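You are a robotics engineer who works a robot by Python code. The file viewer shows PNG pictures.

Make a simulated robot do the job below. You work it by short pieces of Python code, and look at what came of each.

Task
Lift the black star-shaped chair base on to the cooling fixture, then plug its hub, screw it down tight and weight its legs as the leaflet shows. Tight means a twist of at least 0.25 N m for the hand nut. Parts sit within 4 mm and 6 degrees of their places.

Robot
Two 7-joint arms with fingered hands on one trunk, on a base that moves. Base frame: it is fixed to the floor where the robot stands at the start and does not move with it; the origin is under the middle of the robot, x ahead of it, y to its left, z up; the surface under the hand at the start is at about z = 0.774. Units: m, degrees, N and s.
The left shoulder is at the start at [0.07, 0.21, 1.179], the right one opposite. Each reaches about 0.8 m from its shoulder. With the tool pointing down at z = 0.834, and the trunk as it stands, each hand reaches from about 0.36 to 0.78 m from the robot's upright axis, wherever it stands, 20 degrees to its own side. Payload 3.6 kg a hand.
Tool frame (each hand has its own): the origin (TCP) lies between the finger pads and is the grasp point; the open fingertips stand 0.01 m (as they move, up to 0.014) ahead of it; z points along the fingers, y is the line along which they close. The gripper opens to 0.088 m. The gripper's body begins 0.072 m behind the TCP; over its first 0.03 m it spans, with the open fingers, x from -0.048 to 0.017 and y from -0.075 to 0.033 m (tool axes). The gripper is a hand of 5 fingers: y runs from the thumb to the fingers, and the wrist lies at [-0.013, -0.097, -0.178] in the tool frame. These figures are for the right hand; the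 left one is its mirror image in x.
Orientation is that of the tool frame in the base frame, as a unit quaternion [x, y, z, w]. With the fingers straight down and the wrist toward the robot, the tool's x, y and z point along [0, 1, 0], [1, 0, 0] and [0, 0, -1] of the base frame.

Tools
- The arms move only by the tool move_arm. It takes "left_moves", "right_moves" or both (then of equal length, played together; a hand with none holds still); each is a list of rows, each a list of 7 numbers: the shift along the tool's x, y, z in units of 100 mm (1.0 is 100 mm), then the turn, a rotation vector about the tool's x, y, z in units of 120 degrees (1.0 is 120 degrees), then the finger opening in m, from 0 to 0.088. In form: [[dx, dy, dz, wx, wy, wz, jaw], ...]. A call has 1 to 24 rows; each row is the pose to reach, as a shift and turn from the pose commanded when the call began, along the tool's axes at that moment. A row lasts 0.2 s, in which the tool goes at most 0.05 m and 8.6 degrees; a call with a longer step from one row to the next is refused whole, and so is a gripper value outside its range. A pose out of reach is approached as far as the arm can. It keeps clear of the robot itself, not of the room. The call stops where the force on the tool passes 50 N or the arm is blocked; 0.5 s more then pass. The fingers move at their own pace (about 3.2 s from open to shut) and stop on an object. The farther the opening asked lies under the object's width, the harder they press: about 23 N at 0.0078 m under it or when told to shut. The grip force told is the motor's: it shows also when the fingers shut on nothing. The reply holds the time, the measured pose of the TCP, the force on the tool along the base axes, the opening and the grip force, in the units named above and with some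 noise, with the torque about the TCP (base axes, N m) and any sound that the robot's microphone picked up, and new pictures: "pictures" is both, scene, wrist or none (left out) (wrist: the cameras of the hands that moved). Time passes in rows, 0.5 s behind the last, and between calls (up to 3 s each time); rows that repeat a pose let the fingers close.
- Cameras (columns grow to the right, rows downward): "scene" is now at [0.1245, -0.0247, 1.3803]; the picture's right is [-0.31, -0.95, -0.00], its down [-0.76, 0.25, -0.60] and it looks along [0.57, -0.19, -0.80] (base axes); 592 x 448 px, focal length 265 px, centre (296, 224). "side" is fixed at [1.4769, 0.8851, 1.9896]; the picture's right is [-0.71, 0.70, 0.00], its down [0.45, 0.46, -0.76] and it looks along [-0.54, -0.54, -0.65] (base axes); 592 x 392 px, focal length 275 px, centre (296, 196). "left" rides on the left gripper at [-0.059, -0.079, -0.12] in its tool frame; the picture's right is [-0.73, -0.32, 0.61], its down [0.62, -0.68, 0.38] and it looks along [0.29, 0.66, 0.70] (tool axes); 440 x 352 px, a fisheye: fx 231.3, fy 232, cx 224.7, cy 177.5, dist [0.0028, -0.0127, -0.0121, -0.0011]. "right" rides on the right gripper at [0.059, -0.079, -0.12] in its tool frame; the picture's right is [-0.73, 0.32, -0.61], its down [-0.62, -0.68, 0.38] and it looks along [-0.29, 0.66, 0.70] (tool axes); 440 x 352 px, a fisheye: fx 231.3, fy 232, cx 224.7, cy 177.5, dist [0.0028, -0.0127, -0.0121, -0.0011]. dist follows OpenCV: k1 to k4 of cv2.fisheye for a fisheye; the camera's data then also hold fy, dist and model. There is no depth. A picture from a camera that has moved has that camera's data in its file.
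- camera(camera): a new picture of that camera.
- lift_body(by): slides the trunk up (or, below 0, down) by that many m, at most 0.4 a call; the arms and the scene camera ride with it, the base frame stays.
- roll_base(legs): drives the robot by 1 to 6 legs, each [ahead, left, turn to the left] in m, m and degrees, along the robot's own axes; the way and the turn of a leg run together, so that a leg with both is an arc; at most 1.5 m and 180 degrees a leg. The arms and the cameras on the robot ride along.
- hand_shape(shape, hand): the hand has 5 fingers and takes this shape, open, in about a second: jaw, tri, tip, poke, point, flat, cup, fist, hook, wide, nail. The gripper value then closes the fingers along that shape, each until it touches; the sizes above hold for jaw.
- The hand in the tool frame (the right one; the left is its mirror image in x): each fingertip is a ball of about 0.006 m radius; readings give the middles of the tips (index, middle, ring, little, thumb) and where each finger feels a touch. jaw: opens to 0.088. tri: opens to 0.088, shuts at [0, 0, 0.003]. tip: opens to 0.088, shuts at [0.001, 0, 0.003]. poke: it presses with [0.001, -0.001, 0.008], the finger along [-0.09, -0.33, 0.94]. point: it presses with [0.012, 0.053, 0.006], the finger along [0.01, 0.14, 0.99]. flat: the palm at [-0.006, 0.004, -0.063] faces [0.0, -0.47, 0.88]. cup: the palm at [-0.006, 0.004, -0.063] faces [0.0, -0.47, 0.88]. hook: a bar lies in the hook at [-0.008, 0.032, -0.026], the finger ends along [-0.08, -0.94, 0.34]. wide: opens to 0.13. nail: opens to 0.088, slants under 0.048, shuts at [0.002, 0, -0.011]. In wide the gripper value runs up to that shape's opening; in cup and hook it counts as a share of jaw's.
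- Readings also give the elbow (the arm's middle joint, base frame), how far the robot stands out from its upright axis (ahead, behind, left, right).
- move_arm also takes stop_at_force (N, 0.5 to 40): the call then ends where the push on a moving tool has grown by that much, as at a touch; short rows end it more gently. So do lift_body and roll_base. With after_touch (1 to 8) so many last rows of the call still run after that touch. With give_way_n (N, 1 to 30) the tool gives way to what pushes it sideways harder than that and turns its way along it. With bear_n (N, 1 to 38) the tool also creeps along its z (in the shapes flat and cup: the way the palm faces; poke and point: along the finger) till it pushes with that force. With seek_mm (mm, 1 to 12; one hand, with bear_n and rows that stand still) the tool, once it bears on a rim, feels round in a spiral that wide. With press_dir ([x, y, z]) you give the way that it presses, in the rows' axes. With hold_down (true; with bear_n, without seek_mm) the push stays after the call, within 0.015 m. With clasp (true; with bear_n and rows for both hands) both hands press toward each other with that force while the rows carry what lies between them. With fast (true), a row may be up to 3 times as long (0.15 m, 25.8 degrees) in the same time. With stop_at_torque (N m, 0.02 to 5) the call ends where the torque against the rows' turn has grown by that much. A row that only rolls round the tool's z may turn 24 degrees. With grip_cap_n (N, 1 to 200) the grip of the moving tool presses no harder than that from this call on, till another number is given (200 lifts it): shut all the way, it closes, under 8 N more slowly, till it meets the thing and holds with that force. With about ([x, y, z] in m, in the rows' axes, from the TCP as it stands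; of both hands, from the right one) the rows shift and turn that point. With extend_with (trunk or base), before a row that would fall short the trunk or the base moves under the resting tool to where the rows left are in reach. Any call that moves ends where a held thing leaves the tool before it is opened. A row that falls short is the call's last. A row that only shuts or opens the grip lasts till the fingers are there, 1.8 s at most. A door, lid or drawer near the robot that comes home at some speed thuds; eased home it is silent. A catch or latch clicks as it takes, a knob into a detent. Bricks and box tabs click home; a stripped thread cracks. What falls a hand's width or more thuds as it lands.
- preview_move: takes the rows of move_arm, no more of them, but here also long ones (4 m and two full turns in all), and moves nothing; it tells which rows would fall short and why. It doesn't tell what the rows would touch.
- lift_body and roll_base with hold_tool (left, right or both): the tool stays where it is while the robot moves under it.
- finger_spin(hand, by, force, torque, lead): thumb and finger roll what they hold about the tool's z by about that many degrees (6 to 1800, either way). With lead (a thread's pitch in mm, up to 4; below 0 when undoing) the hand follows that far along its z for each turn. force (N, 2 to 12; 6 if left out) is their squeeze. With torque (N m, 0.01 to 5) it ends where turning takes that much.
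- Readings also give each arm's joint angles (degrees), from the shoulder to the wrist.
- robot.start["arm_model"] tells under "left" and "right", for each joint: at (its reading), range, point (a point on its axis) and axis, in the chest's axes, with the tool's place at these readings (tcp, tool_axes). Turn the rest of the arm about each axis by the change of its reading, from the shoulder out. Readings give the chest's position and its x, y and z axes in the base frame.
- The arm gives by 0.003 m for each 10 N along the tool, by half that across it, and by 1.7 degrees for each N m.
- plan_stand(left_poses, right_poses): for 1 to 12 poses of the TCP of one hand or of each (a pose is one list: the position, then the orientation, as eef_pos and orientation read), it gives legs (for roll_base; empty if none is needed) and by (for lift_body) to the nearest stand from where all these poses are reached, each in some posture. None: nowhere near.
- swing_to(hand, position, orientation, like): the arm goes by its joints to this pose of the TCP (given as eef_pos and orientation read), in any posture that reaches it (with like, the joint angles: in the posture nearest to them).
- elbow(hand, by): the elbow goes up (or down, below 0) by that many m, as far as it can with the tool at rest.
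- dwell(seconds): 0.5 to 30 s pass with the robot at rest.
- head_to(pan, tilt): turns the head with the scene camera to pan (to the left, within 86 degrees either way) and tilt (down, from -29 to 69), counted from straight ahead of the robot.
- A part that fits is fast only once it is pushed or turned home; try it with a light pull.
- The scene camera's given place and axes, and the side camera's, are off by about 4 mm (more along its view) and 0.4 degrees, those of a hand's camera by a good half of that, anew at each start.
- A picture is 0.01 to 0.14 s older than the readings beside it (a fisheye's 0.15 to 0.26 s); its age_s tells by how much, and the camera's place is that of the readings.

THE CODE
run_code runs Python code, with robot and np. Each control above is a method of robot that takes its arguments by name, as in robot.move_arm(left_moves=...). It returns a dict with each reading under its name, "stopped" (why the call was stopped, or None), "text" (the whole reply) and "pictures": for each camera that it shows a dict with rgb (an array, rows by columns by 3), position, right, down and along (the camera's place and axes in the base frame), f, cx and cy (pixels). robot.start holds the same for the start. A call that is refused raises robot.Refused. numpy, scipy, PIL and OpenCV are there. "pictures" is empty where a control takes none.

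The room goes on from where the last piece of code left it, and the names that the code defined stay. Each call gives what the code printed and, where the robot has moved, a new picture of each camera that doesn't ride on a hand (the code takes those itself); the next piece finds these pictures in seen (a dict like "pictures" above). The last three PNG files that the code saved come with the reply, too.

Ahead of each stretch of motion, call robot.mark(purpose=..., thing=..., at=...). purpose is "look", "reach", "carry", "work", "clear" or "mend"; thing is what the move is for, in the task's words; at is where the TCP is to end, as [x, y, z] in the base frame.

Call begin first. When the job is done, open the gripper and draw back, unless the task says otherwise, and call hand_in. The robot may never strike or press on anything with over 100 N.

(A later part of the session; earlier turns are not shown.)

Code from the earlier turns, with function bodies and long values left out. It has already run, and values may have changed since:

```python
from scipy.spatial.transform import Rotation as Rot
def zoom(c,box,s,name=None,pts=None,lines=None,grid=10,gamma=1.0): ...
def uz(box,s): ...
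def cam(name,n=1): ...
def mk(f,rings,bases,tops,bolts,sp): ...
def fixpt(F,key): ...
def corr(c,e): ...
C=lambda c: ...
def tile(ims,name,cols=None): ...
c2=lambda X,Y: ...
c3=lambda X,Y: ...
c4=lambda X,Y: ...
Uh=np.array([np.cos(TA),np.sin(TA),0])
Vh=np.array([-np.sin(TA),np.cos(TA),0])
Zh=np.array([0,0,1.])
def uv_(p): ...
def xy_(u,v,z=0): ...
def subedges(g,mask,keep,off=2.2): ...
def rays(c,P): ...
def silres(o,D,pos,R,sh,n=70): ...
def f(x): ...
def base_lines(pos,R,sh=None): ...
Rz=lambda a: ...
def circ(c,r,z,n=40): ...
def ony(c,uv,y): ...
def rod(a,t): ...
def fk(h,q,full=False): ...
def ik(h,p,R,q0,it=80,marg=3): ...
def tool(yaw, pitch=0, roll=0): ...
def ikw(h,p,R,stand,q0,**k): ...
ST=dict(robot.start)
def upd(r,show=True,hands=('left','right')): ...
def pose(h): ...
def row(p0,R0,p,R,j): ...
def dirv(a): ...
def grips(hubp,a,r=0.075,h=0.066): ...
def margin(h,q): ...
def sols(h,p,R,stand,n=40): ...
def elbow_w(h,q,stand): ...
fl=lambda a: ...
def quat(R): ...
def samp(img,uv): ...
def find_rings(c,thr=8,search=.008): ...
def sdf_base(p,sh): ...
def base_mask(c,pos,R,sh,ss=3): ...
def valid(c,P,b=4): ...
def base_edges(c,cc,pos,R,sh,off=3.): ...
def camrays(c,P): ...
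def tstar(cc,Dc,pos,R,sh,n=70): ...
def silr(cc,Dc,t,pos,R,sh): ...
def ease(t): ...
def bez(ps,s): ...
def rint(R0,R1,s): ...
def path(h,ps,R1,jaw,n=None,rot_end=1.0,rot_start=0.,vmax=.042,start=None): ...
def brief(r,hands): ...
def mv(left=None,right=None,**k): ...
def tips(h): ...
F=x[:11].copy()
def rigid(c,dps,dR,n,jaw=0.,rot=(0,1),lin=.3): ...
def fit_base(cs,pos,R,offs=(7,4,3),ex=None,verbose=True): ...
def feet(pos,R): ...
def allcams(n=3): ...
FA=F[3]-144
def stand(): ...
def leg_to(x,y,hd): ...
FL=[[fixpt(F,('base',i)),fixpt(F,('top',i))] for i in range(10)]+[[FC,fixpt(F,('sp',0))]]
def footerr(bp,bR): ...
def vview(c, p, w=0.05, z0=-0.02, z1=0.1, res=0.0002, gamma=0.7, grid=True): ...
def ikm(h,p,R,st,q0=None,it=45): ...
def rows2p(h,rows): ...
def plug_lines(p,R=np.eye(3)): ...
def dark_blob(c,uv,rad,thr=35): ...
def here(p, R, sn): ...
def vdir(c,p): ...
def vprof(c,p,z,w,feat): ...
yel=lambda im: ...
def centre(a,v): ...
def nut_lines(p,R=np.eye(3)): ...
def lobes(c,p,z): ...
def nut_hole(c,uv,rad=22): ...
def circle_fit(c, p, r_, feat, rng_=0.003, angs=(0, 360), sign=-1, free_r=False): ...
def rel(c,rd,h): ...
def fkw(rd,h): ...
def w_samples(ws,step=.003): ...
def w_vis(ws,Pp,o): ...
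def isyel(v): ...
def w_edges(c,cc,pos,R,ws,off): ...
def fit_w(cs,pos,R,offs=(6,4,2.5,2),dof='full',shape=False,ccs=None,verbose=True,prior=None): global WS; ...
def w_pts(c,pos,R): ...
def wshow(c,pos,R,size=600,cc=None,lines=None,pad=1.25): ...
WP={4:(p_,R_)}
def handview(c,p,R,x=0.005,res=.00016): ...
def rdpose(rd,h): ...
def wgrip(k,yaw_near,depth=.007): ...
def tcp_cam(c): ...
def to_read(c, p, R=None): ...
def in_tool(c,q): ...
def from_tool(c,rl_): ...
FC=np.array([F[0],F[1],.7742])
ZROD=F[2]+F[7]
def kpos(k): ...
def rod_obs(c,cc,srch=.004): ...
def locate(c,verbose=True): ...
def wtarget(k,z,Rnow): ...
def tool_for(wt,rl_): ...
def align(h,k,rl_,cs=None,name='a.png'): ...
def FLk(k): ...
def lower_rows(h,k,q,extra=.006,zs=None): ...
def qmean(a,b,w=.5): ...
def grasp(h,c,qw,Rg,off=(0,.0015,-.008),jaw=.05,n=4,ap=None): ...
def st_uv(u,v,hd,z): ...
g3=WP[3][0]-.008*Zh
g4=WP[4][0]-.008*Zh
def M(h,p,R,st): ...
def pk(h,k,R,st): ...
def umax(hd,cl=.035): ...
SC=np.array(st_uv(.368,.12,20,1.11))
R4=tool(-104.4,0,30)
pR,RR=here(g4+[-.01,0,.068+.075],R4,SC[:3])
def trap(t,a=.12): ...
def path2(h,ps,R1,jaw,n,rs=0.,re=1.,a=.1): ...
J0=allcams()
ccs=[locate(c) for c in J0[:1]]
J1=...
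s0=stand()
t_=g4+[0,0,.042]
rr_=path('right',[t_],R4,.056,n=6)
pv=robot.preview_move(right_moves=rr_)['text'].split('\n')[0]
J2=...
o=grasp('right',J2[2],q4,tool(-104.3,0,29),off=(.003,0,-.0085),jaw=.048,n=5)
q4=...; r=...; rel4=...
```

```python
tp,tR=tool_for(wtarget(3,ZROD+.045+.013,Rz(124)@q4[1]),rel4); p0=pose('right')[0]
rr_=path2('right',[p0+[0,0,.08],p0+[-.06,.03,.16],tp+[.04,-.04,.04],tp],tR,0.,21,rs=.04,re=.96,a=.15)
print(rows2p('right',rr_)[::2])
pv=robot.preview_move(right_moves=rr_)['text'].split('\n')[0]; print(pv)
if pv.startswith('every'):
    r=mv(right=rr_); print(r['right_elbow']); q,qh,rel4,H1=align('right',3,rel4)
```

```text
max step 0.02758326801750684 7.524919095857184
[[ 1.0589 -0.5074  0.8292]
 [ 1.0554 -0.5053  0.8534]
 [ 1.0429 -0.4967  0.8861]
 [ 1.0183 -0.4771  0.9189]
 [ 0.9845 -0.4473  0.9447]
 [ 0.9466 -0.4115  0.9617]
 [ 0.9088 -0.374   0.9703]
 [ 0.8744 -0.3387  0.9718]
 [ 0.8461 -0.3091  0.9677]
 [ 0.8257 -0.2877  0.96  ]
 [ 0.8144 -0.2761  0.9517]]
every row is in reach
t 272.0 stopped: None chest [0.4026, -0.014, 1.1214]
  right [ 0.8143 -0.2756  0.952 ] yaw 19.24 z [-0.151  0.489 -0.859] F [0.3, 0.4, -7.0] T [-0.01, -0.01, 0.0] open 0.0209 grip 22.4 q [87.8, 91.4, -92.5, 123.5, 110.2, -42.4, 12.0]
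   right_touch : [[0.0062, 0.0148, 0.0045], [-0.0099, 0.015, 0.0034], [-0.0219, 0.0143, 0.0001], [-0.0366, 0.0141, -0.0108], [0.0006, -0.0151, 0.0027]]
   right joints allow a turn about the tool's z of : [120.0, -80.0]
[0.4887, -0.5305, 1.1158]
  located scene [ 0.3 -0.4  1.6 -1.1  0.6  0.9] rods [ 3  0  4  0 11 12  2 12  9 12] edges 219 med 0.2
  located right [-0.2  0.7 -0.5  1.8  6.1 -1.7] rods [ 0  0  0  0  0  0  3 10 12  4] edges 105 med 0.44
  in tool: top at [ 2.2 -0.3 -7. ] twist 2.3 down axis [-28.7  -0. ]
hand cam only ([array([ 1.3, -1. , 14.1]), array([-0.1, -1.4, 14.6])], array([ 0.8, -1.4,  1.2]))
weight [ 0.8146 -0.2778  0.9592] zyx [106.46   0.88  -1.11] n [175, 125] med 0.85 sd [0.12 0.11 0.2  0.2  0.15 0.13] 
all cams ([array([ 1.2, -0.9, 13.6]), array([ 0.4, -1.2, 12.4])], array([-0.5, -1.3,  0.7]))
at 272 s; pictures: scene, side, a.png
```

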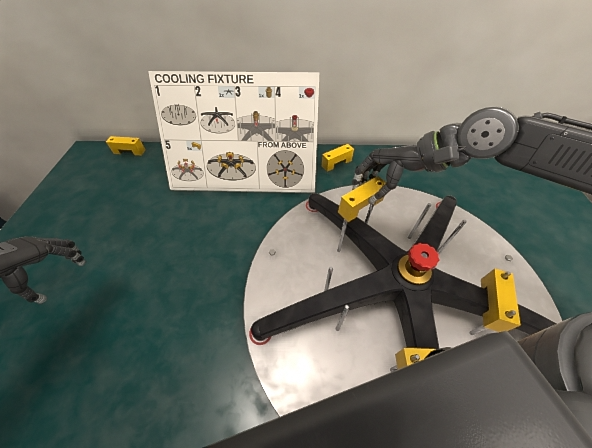

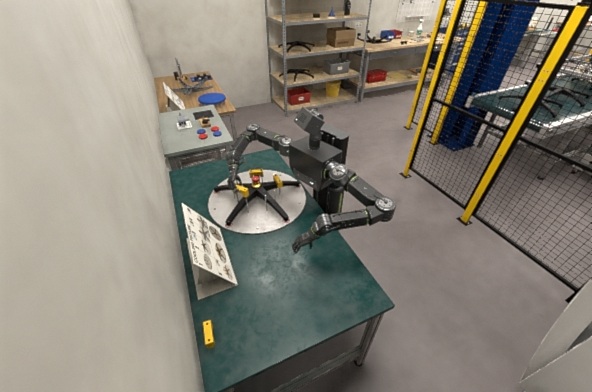

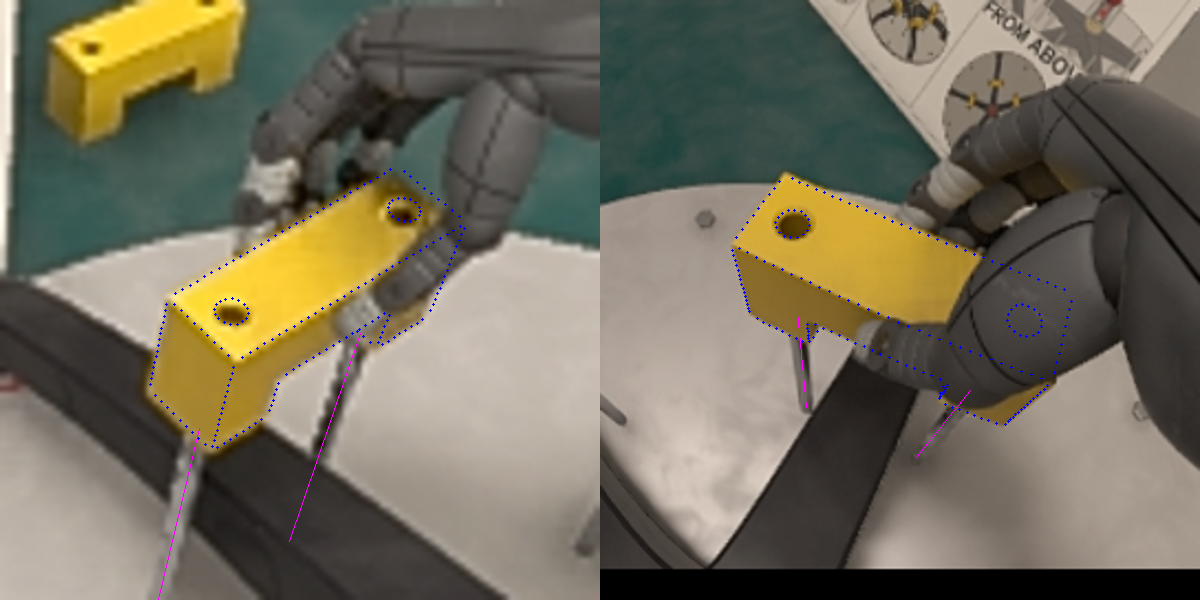

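```python
r=mv(right=lower_rows('right',3,qmean(q,qh,.3)),stop_at_force=6); print(r['right_elbow'])
q,qh,rel4,H2=align('right',3,rel4)
```

```text
t 275.9 stopped: stopped in row 11 (right hand): the force on the tool changed by as much as was asked; the commanded pose now lies on the row's line, as far along as the tool got chest [0.4023, -0.014, 1.1213]
  right [ 0.8148 -0.2751  0.8792] yaw 18.28 z [-0.159  0.491 -0.857] F [-0.4, -0.7, -4.6] T [0.0, 0.01, 0.01] open 0.0211 grip 22.9 q [79.0, 88.2, -97.6, 120.4, 107.4, -31.9, 7.7]
   right_touch : [[0.0058, 0.0151, 0.0026], [-0.0085, 0.0143, 0.0031], [-0.0245, 0.0137, -0.0001], [-0.0353, 0.0131, -0.0094], [0.0001, -0.0144, 0.0019]]
   right joints allow a turn about the tool's z of : [140.0, 0.0]
   stopped in row 11 (right hand) : the force on the tool changed by as much as was asked; the commanded pose now lies on the row's line, as far along as the tool got
[0.5024, -0.5332, 1.1071]
  located scene [-0.4 -0.6  0.9 -1.4  1.4  0.8] rods [ 4  0  3  0 12 12  0  4  9 12] edges 210 med 0.22
  located right [-0.4  0.  -0.8  0.2  2.   0.4] rods [0 0 0 0 0 0 0 1 9 0] edges 59 med 0.33
  in tool: top at [ 2.5 -0.6 -7.2] twist 2.9 down axis [-28.9  -0.8]
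hand cam only ([array([ -1.1,   0.2, -58.7]), array([ -1. ,   0.2, -57.9])], array([ 0.4,  0.9, -0.1]))
weight [ 0.8145 -0.2769  0.8876] zyx [105.41  -0.07   0.87] n [162, 116] med 0.58 sd [0.1  0.12 0.15 0.23 0.15 0.14] 
all cams ([array([ -1.2,   0.1, -58.7]), array([ -0.7,   0.2, -58.6])], array([-0.2,  0.9, -0.4]))
at 276 s; pictures: scene, side, a.png
```

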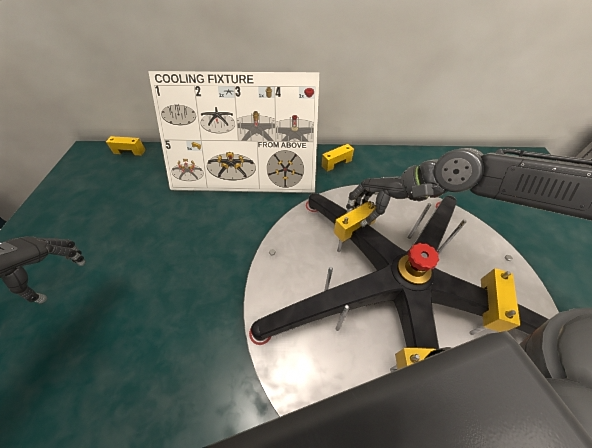

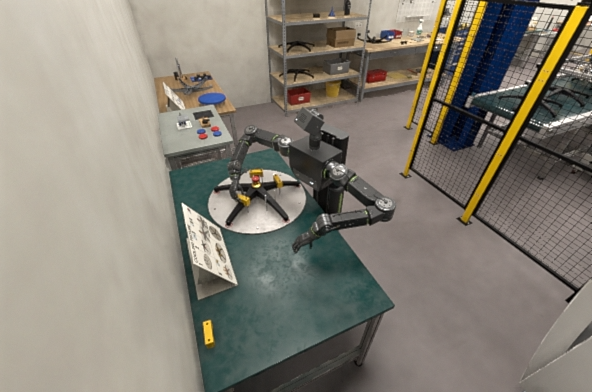

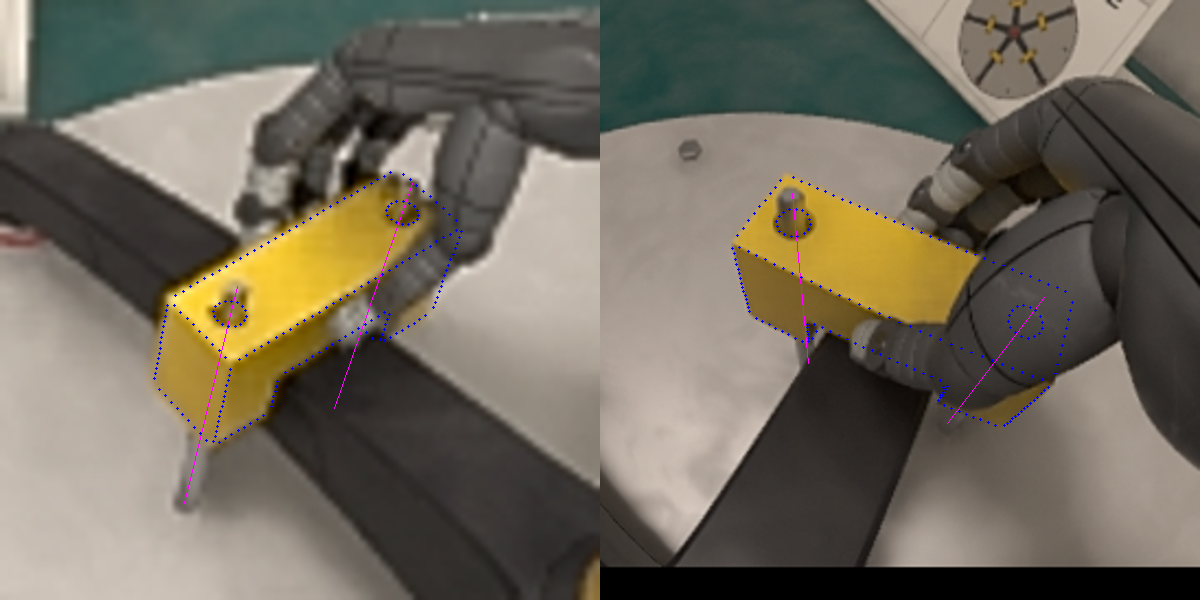

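```python
p0,R0_=pose('right')
robot.mark(purpose='clear',thing='leg weight',at=fl(p0+[0,0,.06]))
r=mv(right=[row(p0,R0_,p0+[0,0,-.0012],R0_,.052)]*4)
g3=WP[3][0]-.011*Zh; R3_=tool(12.9,8,12)
robot.mark(purpose='reach',thing='leg weight',at=fl(g3))
s0=stand(); st=(s0[0],s0[1],s0[2],1.121); q_,m_=ikm('right',g3,R3_,st); print(q_.round(),m_,elbow_w('right',q_,st))
p0=pose('right')[0]; t_=g3+[0,0,.045]
rr_=path('right',[p0+[0,0,.1],p0+[.04,-.04,.1],t_+[-.05,-.02,.12],t_],R3_,.052,n=14,rot_start=.15,rot_end=.9)
Pp=rows2p('right',rr_); print(np.c_[Pp,[uv_(p) for p in Pp]])
pv=robot.preview_move(right_moves=rr_)['text']; print(pv)
```

```text
t 277.3 stopped: None chest [0.4019, -0.0128, 1.1226]
  right [ 0.8156 -0.2739  0.8774] yaw 18.32 z [-0.162  0.49  -0.856] F [-0.8, -0.3, 0.1] T [0.0, 0.0, 0.0] open 0.0508 grip 0.0 q [78.8, 88.0, -97.7, 120.2, 107.1, -31.5, 7.8]
   left_mean force : [-0.11, -0.12, -0.05]
   right_mean force : [-0.2, -0.19, 0.07]
   right joints allow a turn about the tool's z of : [140.0, 0.0]
[ 69.  26. -61.  15. 110. -47. -49.] -46.49052455007602 [ 0.7424 -0.3368  1.0343]
[[ 0.8159 -0.2742  0.8897  0.8603  0.0251]
 [ 0.8179 -0.2758  0.9088  0.8628  0.0242]
 [ 0.8262 -0.2817  0.9323  0.8726  0.0215]
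 [ 0.8474 -0.2943  0.9511  0.8969  0.0171]
 [ 0.8785 -0.31    0.9585  0.9315  0.0131]
 [ 0.9141 -0.3257  0.9576  0.9704  0.0107]
 [ 0.9513 -0.3402  0.9508  1.0103  0.01  ]
 [ 0.9882 -0.3527  0.9394  1.0492  0.011 ]
 [ 1.0226 -0.3625  0.9242  1.0849  0.0137]
 [ 1.0527 -0.3692  0.9059  1.1155  0.0179]
 [ 1.0767 -0.3725  0.886   1.1391  0.0231]
 [ 1.0936 -0.3729  0.8666  1.1551  0.0285]
 [ 1.1039 -0.3716  0.8504  1.1643  0.0333]
 [ 1.1092 -0.37    0.8393  1.1687  0.0366]]
every row is in reach
right fingertips at the last pose, as now bent (base frame): [[1.14, -0.357, 0.842], [1.143, -0.371, 0.84], [1.146, -0.384, 0.839], [1.15, -0.398, 0.847], [1.078, -0.377, 0.833]]
at 277 s; pictures: scene, side
```

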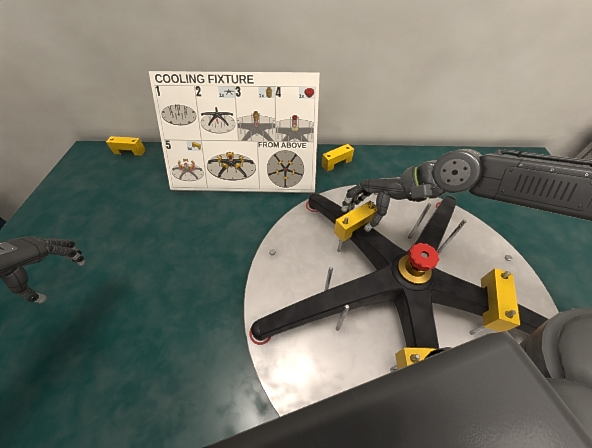

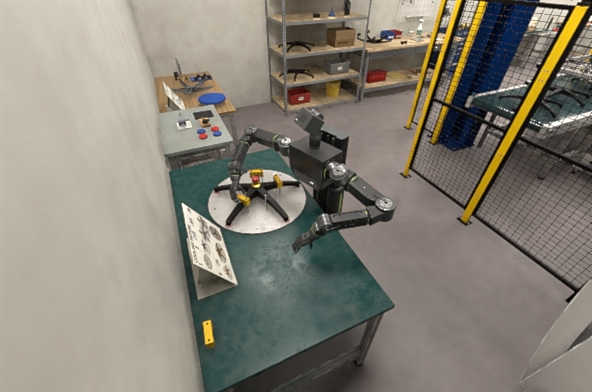

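```python
g3=WP[3][0]-.009*Zh; R3_=tool(12.9,8,0); t_=g3+[-.005,-.003,.055]
rr_=path('right',[p0+[0,0,.1],p0+[.04,-.04,.1],t_+[-.05,-.02,.11],t_],R3_,.075,n=14,rot_start=.15,rot_end=.9)
pv=robot.preview_move(right_moves=rr_)['text'].split('\n')[0]; print(pv)
if pv.startswith('every'):
    r=mv(right=rr_); print('elbow',r['right_elbow'])
    r=upd(robot.hand_shape(shape='tri',hand='right'),False)
    J3=allcams(); q3=fit_w([J3[2]],*WP[3],dof='xyzyaw',offs=(8,6,4,2.5,2)); in_tool(J3[2],q3)
    tile([zoom(C(J3[2]),(0,0,440,352),2,gamma=.7,grid=0,pts=[q3[0]]),zoom(C(J3[3]),(170,130,290,236),6.6,gamma=.7,grid=0)],'a.png')
    ccs=[locate(J3[0])]; qs=fit_w(J3[:1],*wtarget(3,.885,np.eye(3)),ccs=ccs,offs=(3,2.5,2),dof='flat'); print(kpos(3))
```

```text
every row is in reach
t 280.7 stopped: None chest [0.4028, -0.014, 1.1221]
  right [ 1.1039 -0.372   0.8521] yaw 13.01 z [ 0.137  0.034 -0.99 ] F [0.1, 1.0, -0.5] T [0.0, -0.01, 0.03] open 0.0738 grip 0.1 q [77.7, 45.1, -88.1, 53.1, 93.9, -34.3, -9.2]
   right joints allow a turn about the tool's z of : [0.0, -20.0]
elbow [0.7003, -0.4224, 1.0741]
weight [ 1.106  -0.3711  0.8067] zyx [-77.09   0.     0.  ] n [171] med 0.51 sd [0.17 0.06 0.3  0.1 ] 
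  in tool: top at [ 0.3 -3.3 44.6] twist 0.1 down axis [-0.1 -8.1]
  located scene [-0.8 -0.7  1.5 -1.4  2.4  1.9] rods [ 3  0  4  0 12  8  0  4  8 11] edges 190 med 0.21
weight [ 0.8158 -0.2772  0.885 ] zyx [-74.44   0.     0.  ] n [204] med 0.57 sd [0.11 0.14 0.16] 
[ 0.8148 -0.2772  0.    ]
at 282 s; pictures: scene, side, a.png
```

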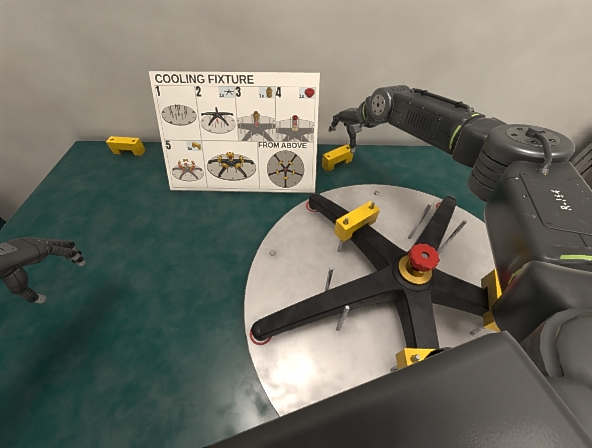

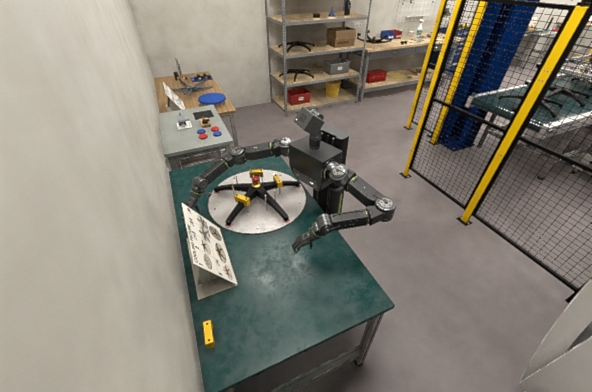

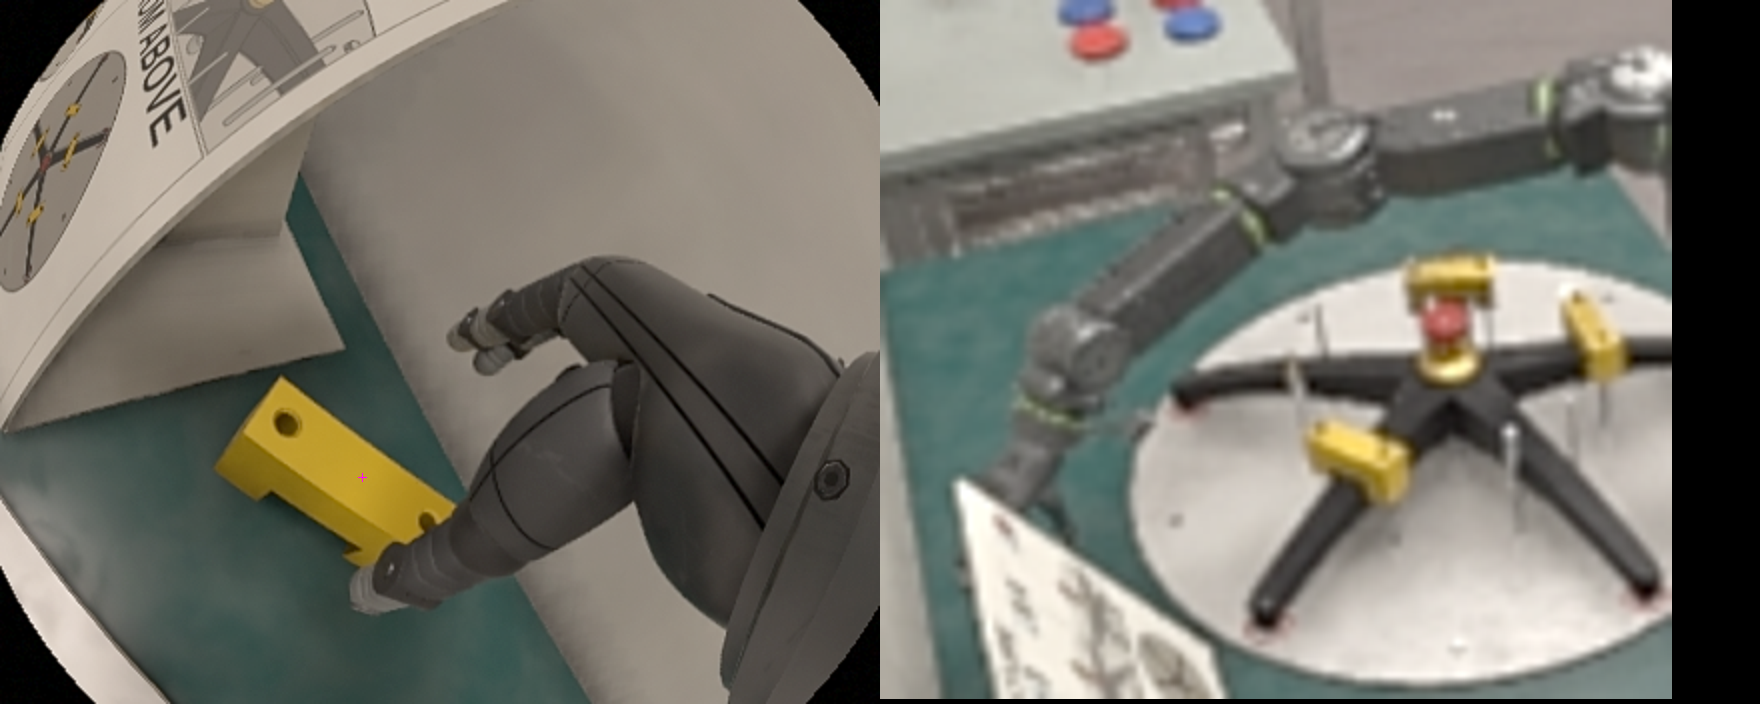

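```python
o=grasp('right',J3[2],q3,R3_,off=(0,.0025,-.0085),jaw=.05,n=7,ap=np.array([0,0,.03])); print(ST['right_elbow'],ST['right_fingertips'])
if o: q3,rel3=o
g5=WP[5][0]-.009*Zh
for u_,v_,hd in[(.35,.57,-25),(.34,.6,-30),(.36,.57,-20)]:
    for z in(1.12,1.06,1.02):
        st=st_uv(u_,v_,hd,z); print(u_,v_,hd,z,[(p_,int(ikm('left',g5,tool(-24.4,p_),st)[0][3]),M('left',g5,tool(-24.4,p_),st)) for p_ in(8,12,15)])
for u_,v_,hd in[(.2,.1,-15),(.22,.05,-10),(.18,.05,-15),(.2,0,-20),(.2,.1,-25),(.24,.1,-25),(.2,-.05,-25)]:
    for z in(1.12,1.17):
        st=st_uv(u_,v_,hd,z); print(u_,v_,hd,z,'k2R',pk('right',2,tool(-56.2,8),st),'k4L',pk('left',4,tool(-92.2,12),st),'k4R',pk('right',4,tool(87.8,8),st),'k2L',pk('left',2,tool(-56.2,12),st))
```

```text
t 283.5 stopped: None chest [0.4037, -0.0132, 1.1201]
  right [ 1.1069 -0.3719  0.7986] yaw 13.02 z [ 0.138  0.033 -0.99 ] F [-0.1, -0.1, -0.3] T [0.02, 0.01, 0.01] open 0.0492 grip 0.0 q [72.3, 40.6, -88.1, 45.0, 100.3, -29.4, -17.5]
   right joints allow a turn about the tool's z of : [0.0, 0.0]
weight [ 1.108  -0.372   0.8054] zyx [-77.11   0.     0.  ] n [130] med 0.54 sd [0.18 0.05 0.2  0.12] 
  in tool: top at [-0.2  2.  -7.6] twist 0.1 down axis [-0.1 -8.2]
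t 286.1 stopped: None chest [0.4038, -0.0131, 1.1201]
  right [ 1.1069 -0.3729  0.7967] yaw 13.01 z [ 0.137  0.034 -0.99 ] F [0.2, -0.1, -0.4] T [-0.03, 0.06, 0.0] open 0.0238 grip 23.2 q [72.2, 40.4, -87.9, 44.5, 100.5, -29.5, -17.9]
   left_mean force : [-0.28, -0.2, -0.07]
   right_mean force : [-0.14, 1.3, 0.22]
   right_touch : [[0.0073, 0.0169, 0.0034], [-0.0077, 0.017, 0.0031], None, None, [0.0003, -0.0127, 0.0028]]
   right joints allow a turn about the tool's z of : [0.0, 0.0]
weight [ 1.1074 -0.3716  0.8073] zyx [-76.96   0.32  -0.32] n [144] med 0.54 sd [0.15 0.06 0.18 0.12 0.13 0.11] 
  in tool: top at [ 0.4  3.  -9.5] twist -0.0 down axis [ 0.1 -8.3]
[0.7103, -0.403, 1.0453] [[0.0068, 0.0205, 0.0027], [-0.0078, 0.021, 0.0029], [-0.0204, -0.0065, -0.0528], [-0.0317, -0.0062, -0.0578], [-0.0005, -0.0158, 0.0019]]
0.35 0.57 -25 1.12 [(8, 15, -167), (12, 15, -60), (15, 21, 0)]
0.35 0.57 -25 1.06 [(8, 20, -1), (12, 33, 11), (15, 38, 16)]
0.35 0.57 -25 1.02 [(8, 28, 6), (12, 38, 16), (15, 43, 21)]
0.34 0.6 -30 1.12 [(8, 15, -101), (12, 16, -5), (15, 27, 5)]
0.34 0.6 -30 1.06 [(8, 26, 4), (12, 36, 14), (15, 41, 19)]
0.34 0.6 -30 1.02 [(8, 32, 10), (12, 41, 19), (15, 46, 24)]
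0.36 0.57 -20 1.12 [(8, 15, -206), (12, 15, -101), (15, 15, -49)]
0.36 0.57 -20 1.06 [(8, 15, -58), (12, 27, 5), (15, 34, 12)]
0.36 0.57 -20 1.02 [(8, 21, 0), (12, 34, 12), (15, 40, 18)]
0.2 0.1 -15 1.12 k2R 18 k4L 24 k4R 10 k2L 22
0.2 0.1 -15 1.17 k2R 19 k4L 26 k4R 13 k2L 17
0.22 0.05 -10 1.12 k2R 15 k4L 22 k4R 18 k2L 27
0.22 0.05 -10 1.17 k2R 15 k4L 23 k4R 20 k2L 25
0.18 0.05 -15 1.12 k2R 16 k4L 27 k4R 8 k2L 30
0.18 0.05 -15 1.17 k2R 15 k4L 29 k4R 10 k2L 25
0.2 0 -20 1.12 k2R 8 k4L 19 k4R 2 k2L 35
0.2 0 -20 1.17 k2R 5 k4L 20 k4R -1 k2L 37
0.2 0.1 -25 1.12 k2R 11 k4L 16 k4R 2 k2L 34
0.2 0.1 -25 1.17 k2R 0 k4L 18 k4R 4 k2L 35
0.24 0.1 -25 1.12 k2R 18 k4L 8 k4R 11 k2L 31
0.24 0.1 -25 1.17 k2R 19 k4L 9 k4R 13 k2L 32
0.2 -0.05 -25 1.12 k2R -187 k4L 18 k4R -206 k2L 34
0.2 -0.05 -25 1.17 k2R -189 k4L 20 k4R -245 k2L 36
at 286 s; pictures: scene, side, g.png
```

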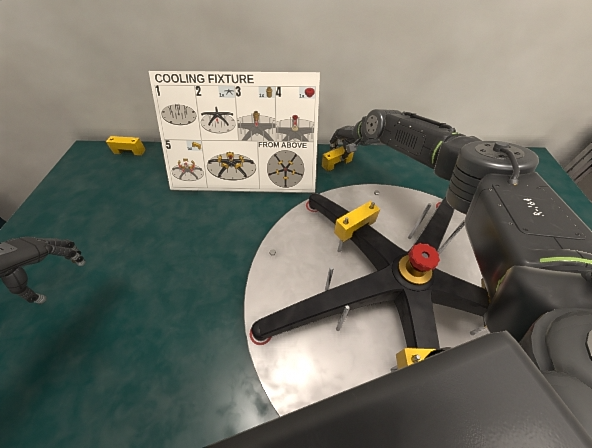

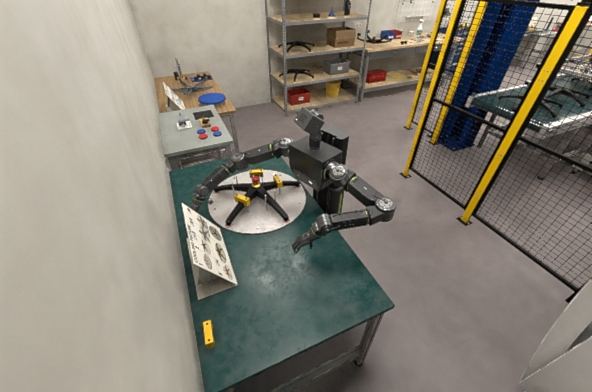

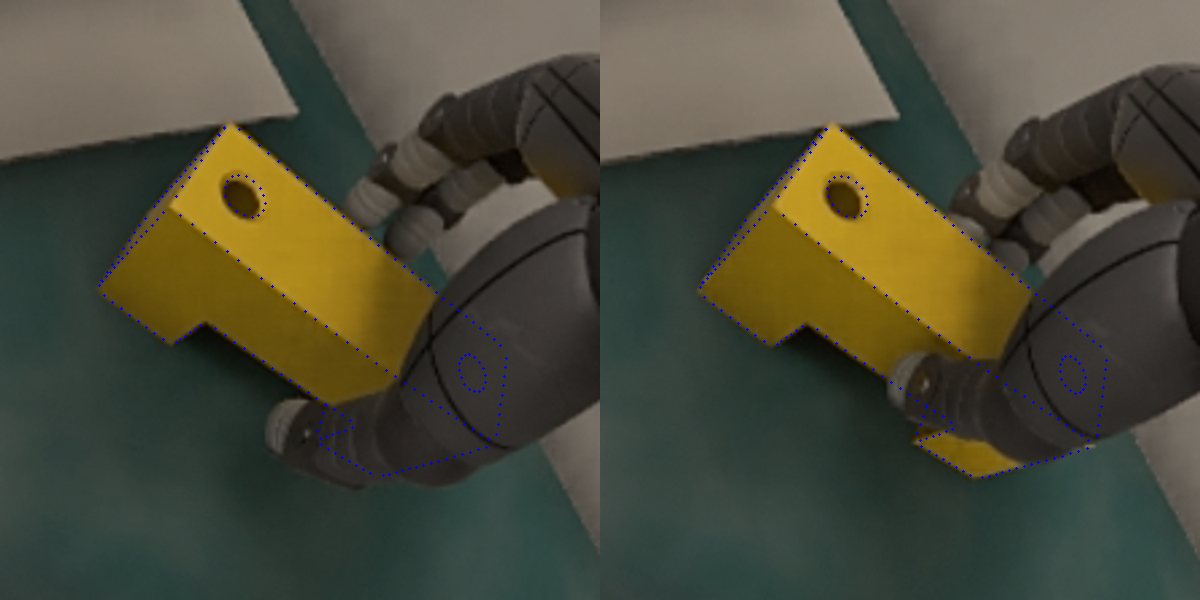

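```python
wt2=wtarget(2,ZROD+.045+.018,Rz(-69)@q3[1]); tp,tR=tool_for(wt2,rel3)
for u_,v_,hd in[(.25,.12,5),(.22,.12,5),(.22,.15,0),(.24,.18,0),(.22,.2,-5),(.25,.22,-5)]:
    st=st_uv(u_,v_,hd,1.12); pR,RR=here(tp,tR,st[:3]); print(u_,v_,hd,M('right',tp,tR,st),M('right',tp-.08*Zh,tR,st),ikm('right',tp,tR,st)[0].round(),uv_(pR))
```

```text
0.25 0.12 5 8 10 [ 119.   49. -130.  103.   57.  -73.  101.] [1.042  0.0189]
0.22 0.12 5 10 12 [ 115.   46. -128.   95.   59.  -70.   98.] [1.071  0.0268]
0.22 0.15 0 13 16 [ 112.   42. -124.   89.   59.  -67.   93.] [1.0872 0.059 ]
0.24 0.18 0 13 15 [ 113.   49. -124.   94.   56.  -68.   91.] [1.0787 0.0239]
0.22 0.2 -5 17 20 [ 108.   40. -119.   82.   59.  -63.   85.] [1.1115 0.0754]
0.25 0.22 -5 16 19 [ 110.   47. -120.   90.   57.  -64.   86.] [1.0928 0.0445]
at 286 s; pictures: none, as the robot has not moved
```

```python
SF=st_uv(.24,.18,0,1.12); pR,RR=here(tp+[0,0,.004],tR,SF[:3])
robot.mark(purpose='carry',thing='leg weight',at=fl(kpos(2)+.876*Zh))
p0=pose('right')[0]
rr_=path2('right',[p0+[0,0,.07],pR+.05*Uh-.01*Vh-.02*Zh,pR],RR,0.,12,rs=.2,a=.25)
Pp=rows2p('right',rr_); print(np.c_[Pp,[uv_(p) for p in Pp]][::2])
pv=robot.preview_move(right_moves=rr_)['text'].split('\n')[0]; print(pv)
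if pv.startswith('every'):
    r=mv(right=rr_); print(r['right_elbow'])
    G5=cam('right',3); q3=fit_w([G5],*from_tool(G5,rel3),offs=(12,8,6,4,2.5,2)); rel3=in_tool(G5,q3)
    if r['stopped'] is None and r['right_contact_force'][2]<-6 and q3[0][2]>.958:
        r=upd(robot.roll_base(legs=[leg_to(*SF[:3])]),False); brief(r,['left','right']); print(stand(),uv_(stand()),uv_(pose('left')[0]))
        q,qh,rel3,H1=align('right',2,rel3)
```

```text
max step 0.022512686071223455 6.82813554045181
[[ 1.1068 -0.3729  0.8039  1.1674  0.033 ]
 [ 1.1036 -0.3731  0.8311  1.1645  0.0318]
 [ 1.0924 -0.373   0.8698  1.154   0.028 ]
 [ 1.0719 -0.3705  0.9096  1.1339  0.0232]
 [ 1.0466 -0.3635  0.9401  1.1077  0.021 ]
 [ 1.0261 -0.3541  0.9554  1.0852  0.0228]]
every row is in reach
t 289.0 stopped: None chest [0.4036, -0.0145, 1.1203]
  right [ 1.0213 -0.35    0.9588] yaw -36.35 z [ 0.119 -0.09  -0.989] F [0.0, 0.0, -7.3] T [0.01, 0.03, -0.01] open 0.0221 grip 22.8 q [101.1, 52.9, -105.0, 95.1, 50.1, -76.1, 85.8]
   right_touch : [[0.0064, 0.017, 0.004], [-0.0081, 0.0172, 0.0029], None, None, [0.0002, -0.0138, 0.0027]]
   right joints allow a turn about the tool's z of : [50.0, -120.0]
[0.6692, -0.4546, 1.1552]
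weight [ 1.0233 -0.3495  0.9686] zyx [-126.52   -1.58    1.82] n [148] med 0.58 sd [0.13 0.14 0.2  0.14 0.15 0.13] 
  in tool: top at [ 0.7  2.2 -8.4] twist -0.2 down axis [-1.5 -6.8]
t 290.8 stopped: None chest [0.2863, 0.0851, 1.1204]
  left [0.7981 0.2137 0.9054] yaw -60.20 z [ 0.005  0.003 -1.   ] F [-0.8, 0.0, -0.6] T [0.02, 0.03, -0.02] open 0.0629 grip 0.0 q [59.9, 86.5, -66.0, 122.3, 88.4, -48.9, -5.8]
  right [ 0.7511 -0.441   0.9594] yaw -56.17 z [ 0.079 -0.122 -0.989] F [-0.7, 0.3, -6.6] T [0.02, 0.03, -0.01] open 0.0221 grip 23.3 q [101.0, 52.9, -104.9, 95.0, 50.5, -76.2, 85.4]
   right_touch : [[0.007, 0.0175, 0.0034], [-0.008, 0.0165, 0.0033], None, None, [0.0001, -0.0129, 0.0037]]
[  0.2871   0.0834 -20.    ] [0.2405 0.1776] [0.6749 0.4766]
  located scene [-1.1 -0.3  0.4 -0.8 -0.1  2.2] rods [ 3  0  3  0 12  8  0  5  7 12] edges 220 med 0.2
  located right [-0.8  0.6  7.8  0.3 -1.2  7.6] rods [ 0  0  0  0  4 12  0  0  0  0] edges 62 med 0.19
  in tool: top at [ 0.1  2.4 -8.6] twist -1.1 down axis [-1.  -6.9]
hand cam only ([array([ 2.5, -4.2, 15.6]), array([ 3. , -4.9, 16.8])], array([-1.7, -0. ,  0.7]))
weight [ 0.7561 -0.4451  0.9637] zyx [-145.45   -1.09    1.52] n [193, 143] med 0.68 sd [0.1  0.17 0.23 0.14 0.14 0.13] 
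all cams ([array([ 2.1, -3.4, 16.8]), array([ 2.6, -4.2, 18.2])], array([-1.9,  0.1,  0.8]))
at 291 s; pictures: scene, side, a.png
```

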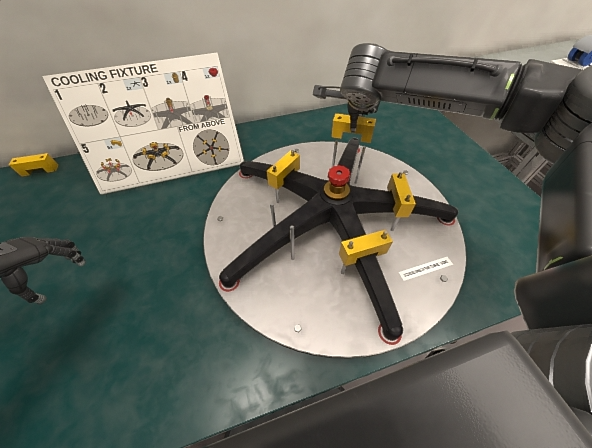

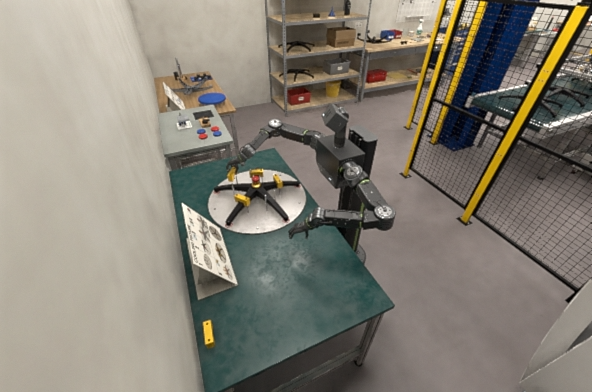

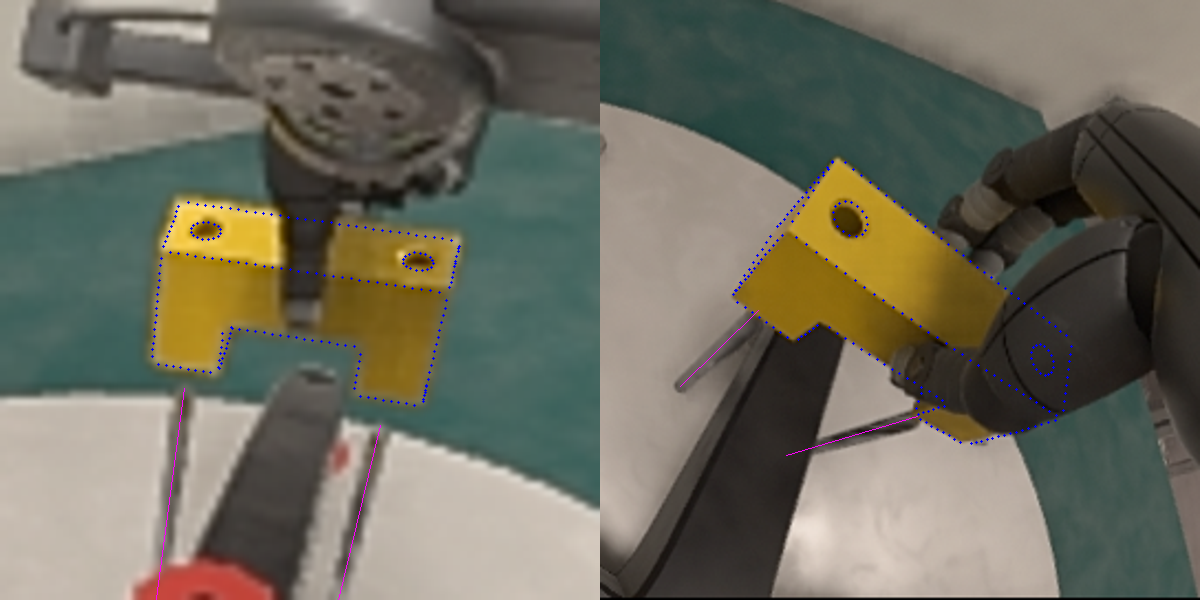

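```python
H1b=allcams(); print([np.abs(a_['rgb'].astype(float)-b_['rgb']).mean().round(2) for a_,b_ in zip(H1,H1b)],H1[2]['position'],H1b[2]['position'],tcp_cam(H1b[2])[0],kpos(2))
q,qh,rel3,_=align('right',2,rel3,H1b)
print(from_tool(H1b[2],rel3)[0],fkw(ST,'right'))
ro=rod_obs(H1b[2],C(H1b[2])); print([(o[3],round(o[0][2],3),round(o[4]*1000,1)) for o in ro])
fit_w([H1b[0]],*q,ccs=[locate(H1b[0])],offs=(3,2))
zoom(C(H1b[2]),(0,100,330,352),4,'r.png',gamma=.7,grid=0,lines=FL+base_lines(FC,Rz(FA))+[circ(FC,.335,FC[2],200)],pts=[fixpt(F,('bolt',i)) for i in range(5)])
```

```text
[np.float64(0.54), np.float64(0.65), np.float64(5.33), np.float64(0.61)] [ 0.75   -0.3286  1.0652] [ 0.75   -0.3286  1.0652] [ 0.7543 -0.4397  0.9592] [ 0.7538 -0.4428  0.    ]
  located scene [-1.3 -0.4  0.8 -0.9  0.3  2. ] rods [ 3  0  3  0 12  8  0  5  7 12] edges 220 med 0.22
  located right [-0.7  0.7  7.9  0.3 -1.6  9.1] rods [ 0  0  0  0  4 12  0  0  0  0] edges 63 med 0.15
  in tool: top at [ 0.2  2.4 -8.6] twist -1.2 down axis [-1.  -6.9]
hand cam only ([array([ 2.5, -4.2, 15.6]), array([ 3. , -4.9, 16.6])], array([-1.7, -0.2,  0.7]))
weight [ 0.756  -0.4451  0.9636] zyx [-145.44   -1.03    1.52] n [192, 143] med 0.66 sd [0.1  0.17 0.22 0.14 0.14 0.14] 
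all cams ([array([ 2. , -3.4, 16.8]), array([ 2.6, -4.2, 18.1])], array([-1.8,  0. ,  0.8]))
[ 0.7551 -0.4406  0.968 ] [ 0.75   -0.4381  0.9609]
[(4, np.float64(0.822), np.float64(-3.5)), (4, np.float64(0.831), np.float64(3.1)), (4, np.float64(0.849), np.float64(3.5)), (4, np.float64(0.876), np.float64(2.8)), (5, np.float64(0.786), np.float64(1.1)), (5, np.float64(0.795), np.float64(1.1)), (5, np.float64(0.804), np.float64(-0.4)), (5, np.float64(0.813), np.float64(-0.2)), (5, np.float64(0.822), np.float64(0.5)), (5, np.float64(0.831), np.float64(0.1)), (5, np.float64(0.84), np.float64(-0.1)), (5, np.float64(0.849), np.float64(-0.0)), (5, np.float64(0.858), np.float64(-0.0)), (5, np.float64(0.867), np.float64(0.1)), (5, np.float64(0.876), np.float64(-0.0)), (5, np.float64(0.885), np.float64(-0.0)), (6, np.float64(0.786), np.float64(-3.1))]
  located scene [-1.3 -0.4  0.8 -0.9  0.3  2. ] rods [ 3  0  3  0 12  8  0  5  7 12] edges 220 med 0.22
weight [ 0.7524 -0.4399  0.9685] zyx [-145.33   -1.18    1.65] n [192] med 0.55 sd [0.87 1.15 0.9  0.5  0.42 0.6 ]
at 291 s; pictures: a.png, r.png
```

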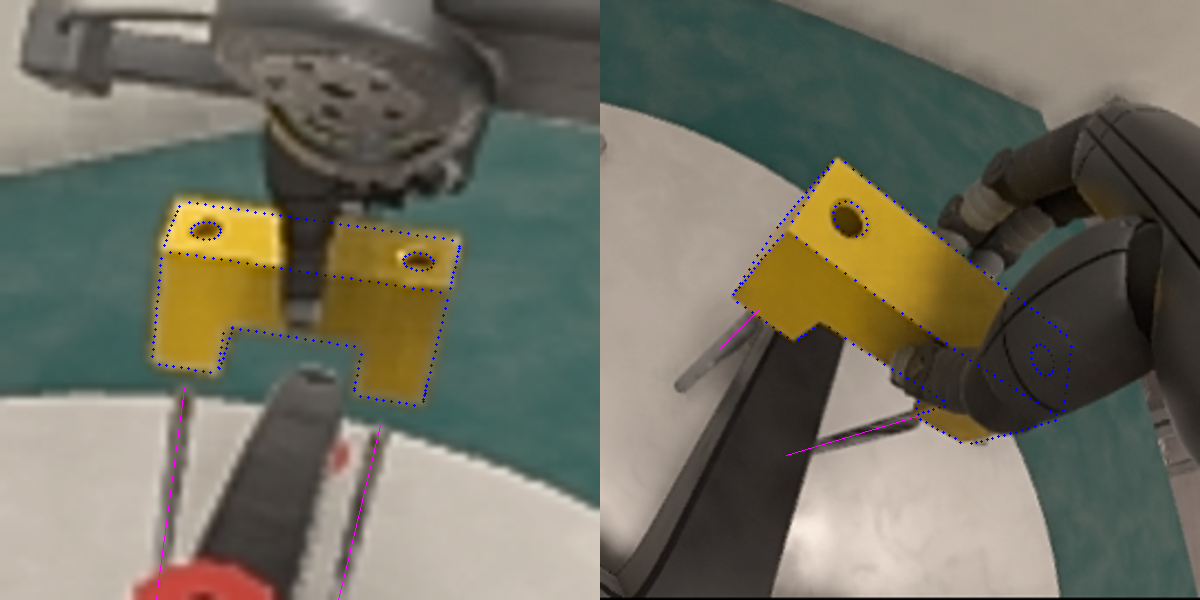

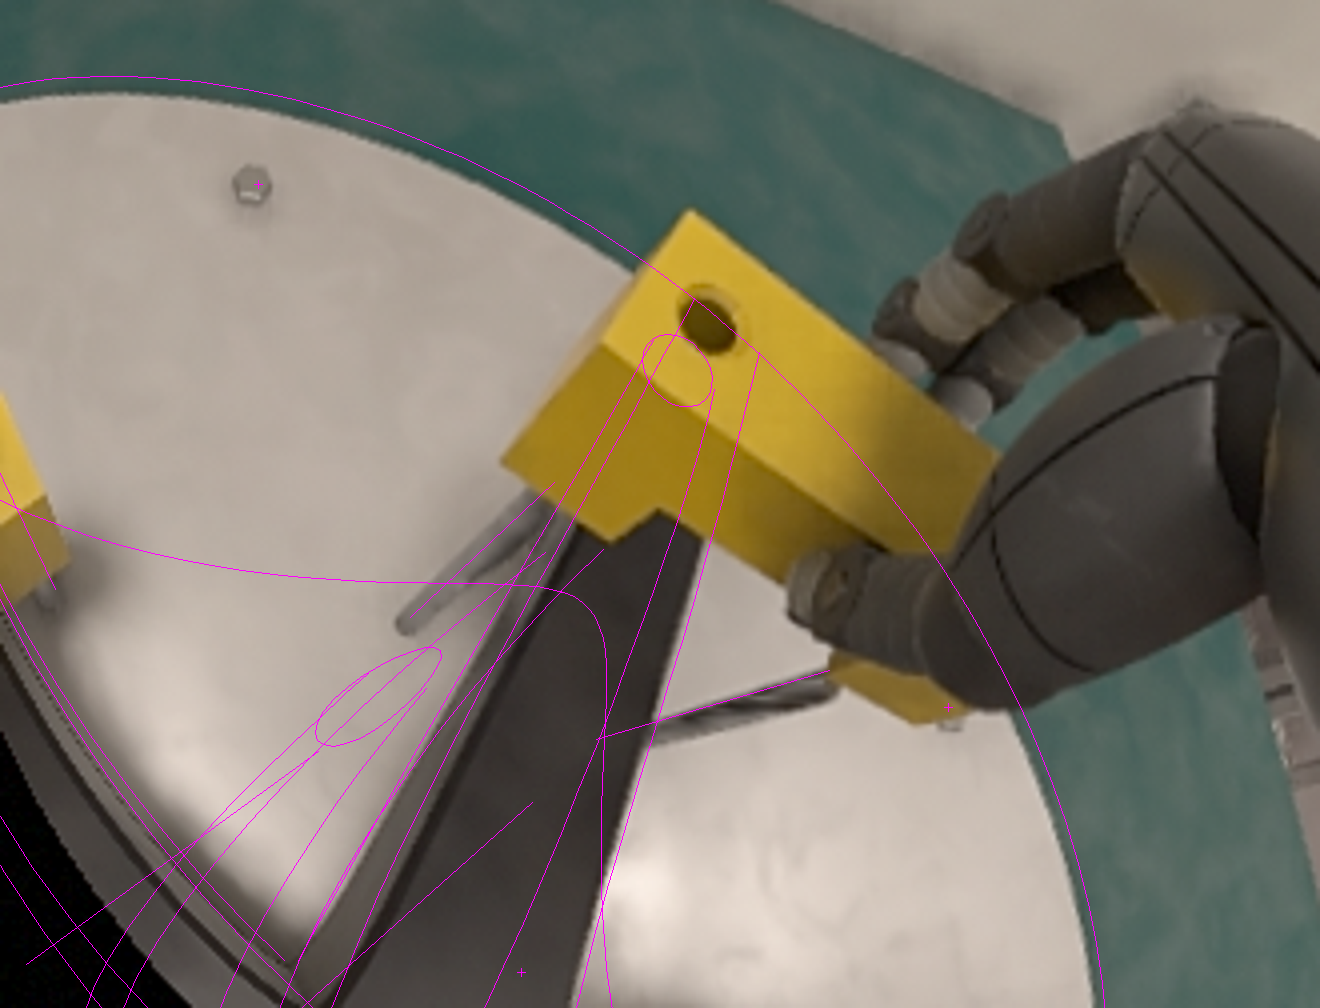

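```python
print(q, qh, rel3)
print(pose('right'))
```

```text
(array([ 0.756 , -0.4451,  0.9636]), array([[-0.8234,  0.5674, -0.0002],
       [-0.5671, -0.823 ,  0.0321],
       [ 0.018 ,  0.0265,  0.9995]])) (array([ 0.7564, -0.446 ,  0.9623]), array([[-0.8243,  0.5661, -0.0033],
       [-0.566 , -0.8239,  0.0291],
       [ 0.0137,  0.0258,  0.9996]])) (array([ 0.0002,  0.0024, -0.0086]), array([[-0.9997,  0.0184,  0.0169],
       [ 0.0203,  0.9925,  0.1203],
       [-0.0145,  0.1206, -0.9926]]))
(array([ 0.7511, -0.441 ,  0.9594]), array([[ 0.8309,  0.5508,  0.0788],
       [ 0.5564, -0.8219, -0.122 ],
       [-0.0024,  0.1452, -0.9894]]))
at 291 s; pictures: none, as the robot has not moved
```

```python
p0,R0=pose('right')
qr=(p0+R0@rel3[0],R0@rel3[1]); print(qr, kpos(2))
qm=qmean(qr,q,.55)
wt=wtarget(2,qm[0][2]-.007,qm[1]); Q=wt[1]@qm[1].T
print(Rot.from_matrix(Q).as_rotvec(degrees=True), (wt[0]-qm[0])*1000)
t_=wt[0]+Q@(p0-qm[0])
r=mv(right=path('right',[t_],Q@R0,0.,n=2))
q,qh,rel3,H1b=align('right',2,rel3)
```

```text
(array([ 0.7519, -0.4418,  0.9683]), array([[-0.8206,  0.5715,  0.0021],
       [-0.5711, -0.8202,  0.0316],
       [ 0.0198,  0.0247,  0.9995]])) [ 0.7538 -0.4428  0.    ]
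[ 1.8255 -0.0623 -0.9233] [-0.4148  0.8608 -7.    ]
t 291.6 stopped: None chest [0.2885, 0.0854, 1.1215]
  right [ 0.7534 -0.4399  0.9528] yaw -56.99 z [ 0.078 -0.094 -0.993] F [0.5, -0.4, -7.3] T [0.0, 0.01, 0.02] open 0.0221 grip 23.2 q [102.9, 52.5, -108.3, 94.3, 52.8, -74.1, 87.1]
   right_touch : [[0.007, 0.0164, 0.0038], [-0.0077, 0.0168, 0.003], None, None, [-0.0008, -0.0136, 0.0029]]
   right joints allow a turn about the tool's z of : [50.0, -120.0]
  located scene [-0.8 -0.3  0.3 -1.  -0.3  2.1] rods [ 3  0  3  0 11  9  0  5  7 11] edges 216 med 0.2
  located right [ 2.4  1.   2.6  2.7 -0.9  2.3] rods [ 0  0  0  0  4 12  1  0  0  0] edges 62 med 0.14
  in tool: top at [ 0.2  2.3 -8.7] twist -1.2 down axis [-0.8 -6.9]
hand cam only ([array([ 1.3, -1.1, 13.8]), array([ 1.6, -1.6, 13.6])], array([-0. , -0.2,  0.5]))
weight [ 0.7555 -0.4448  0.9586] zyx [-145.83    0.05   -0.34] n [188, 143] med 1.09 sd [0.09 0.13 0.19 0.14 0.15 0.12] 
all cams ([array([ 1.5, -1.6, 12.4]), array([ 1.8, -2. , 12.4])], array([0.3, 0.1, 0.4]))
at 292 s; pictures: scene, side, a.png
```

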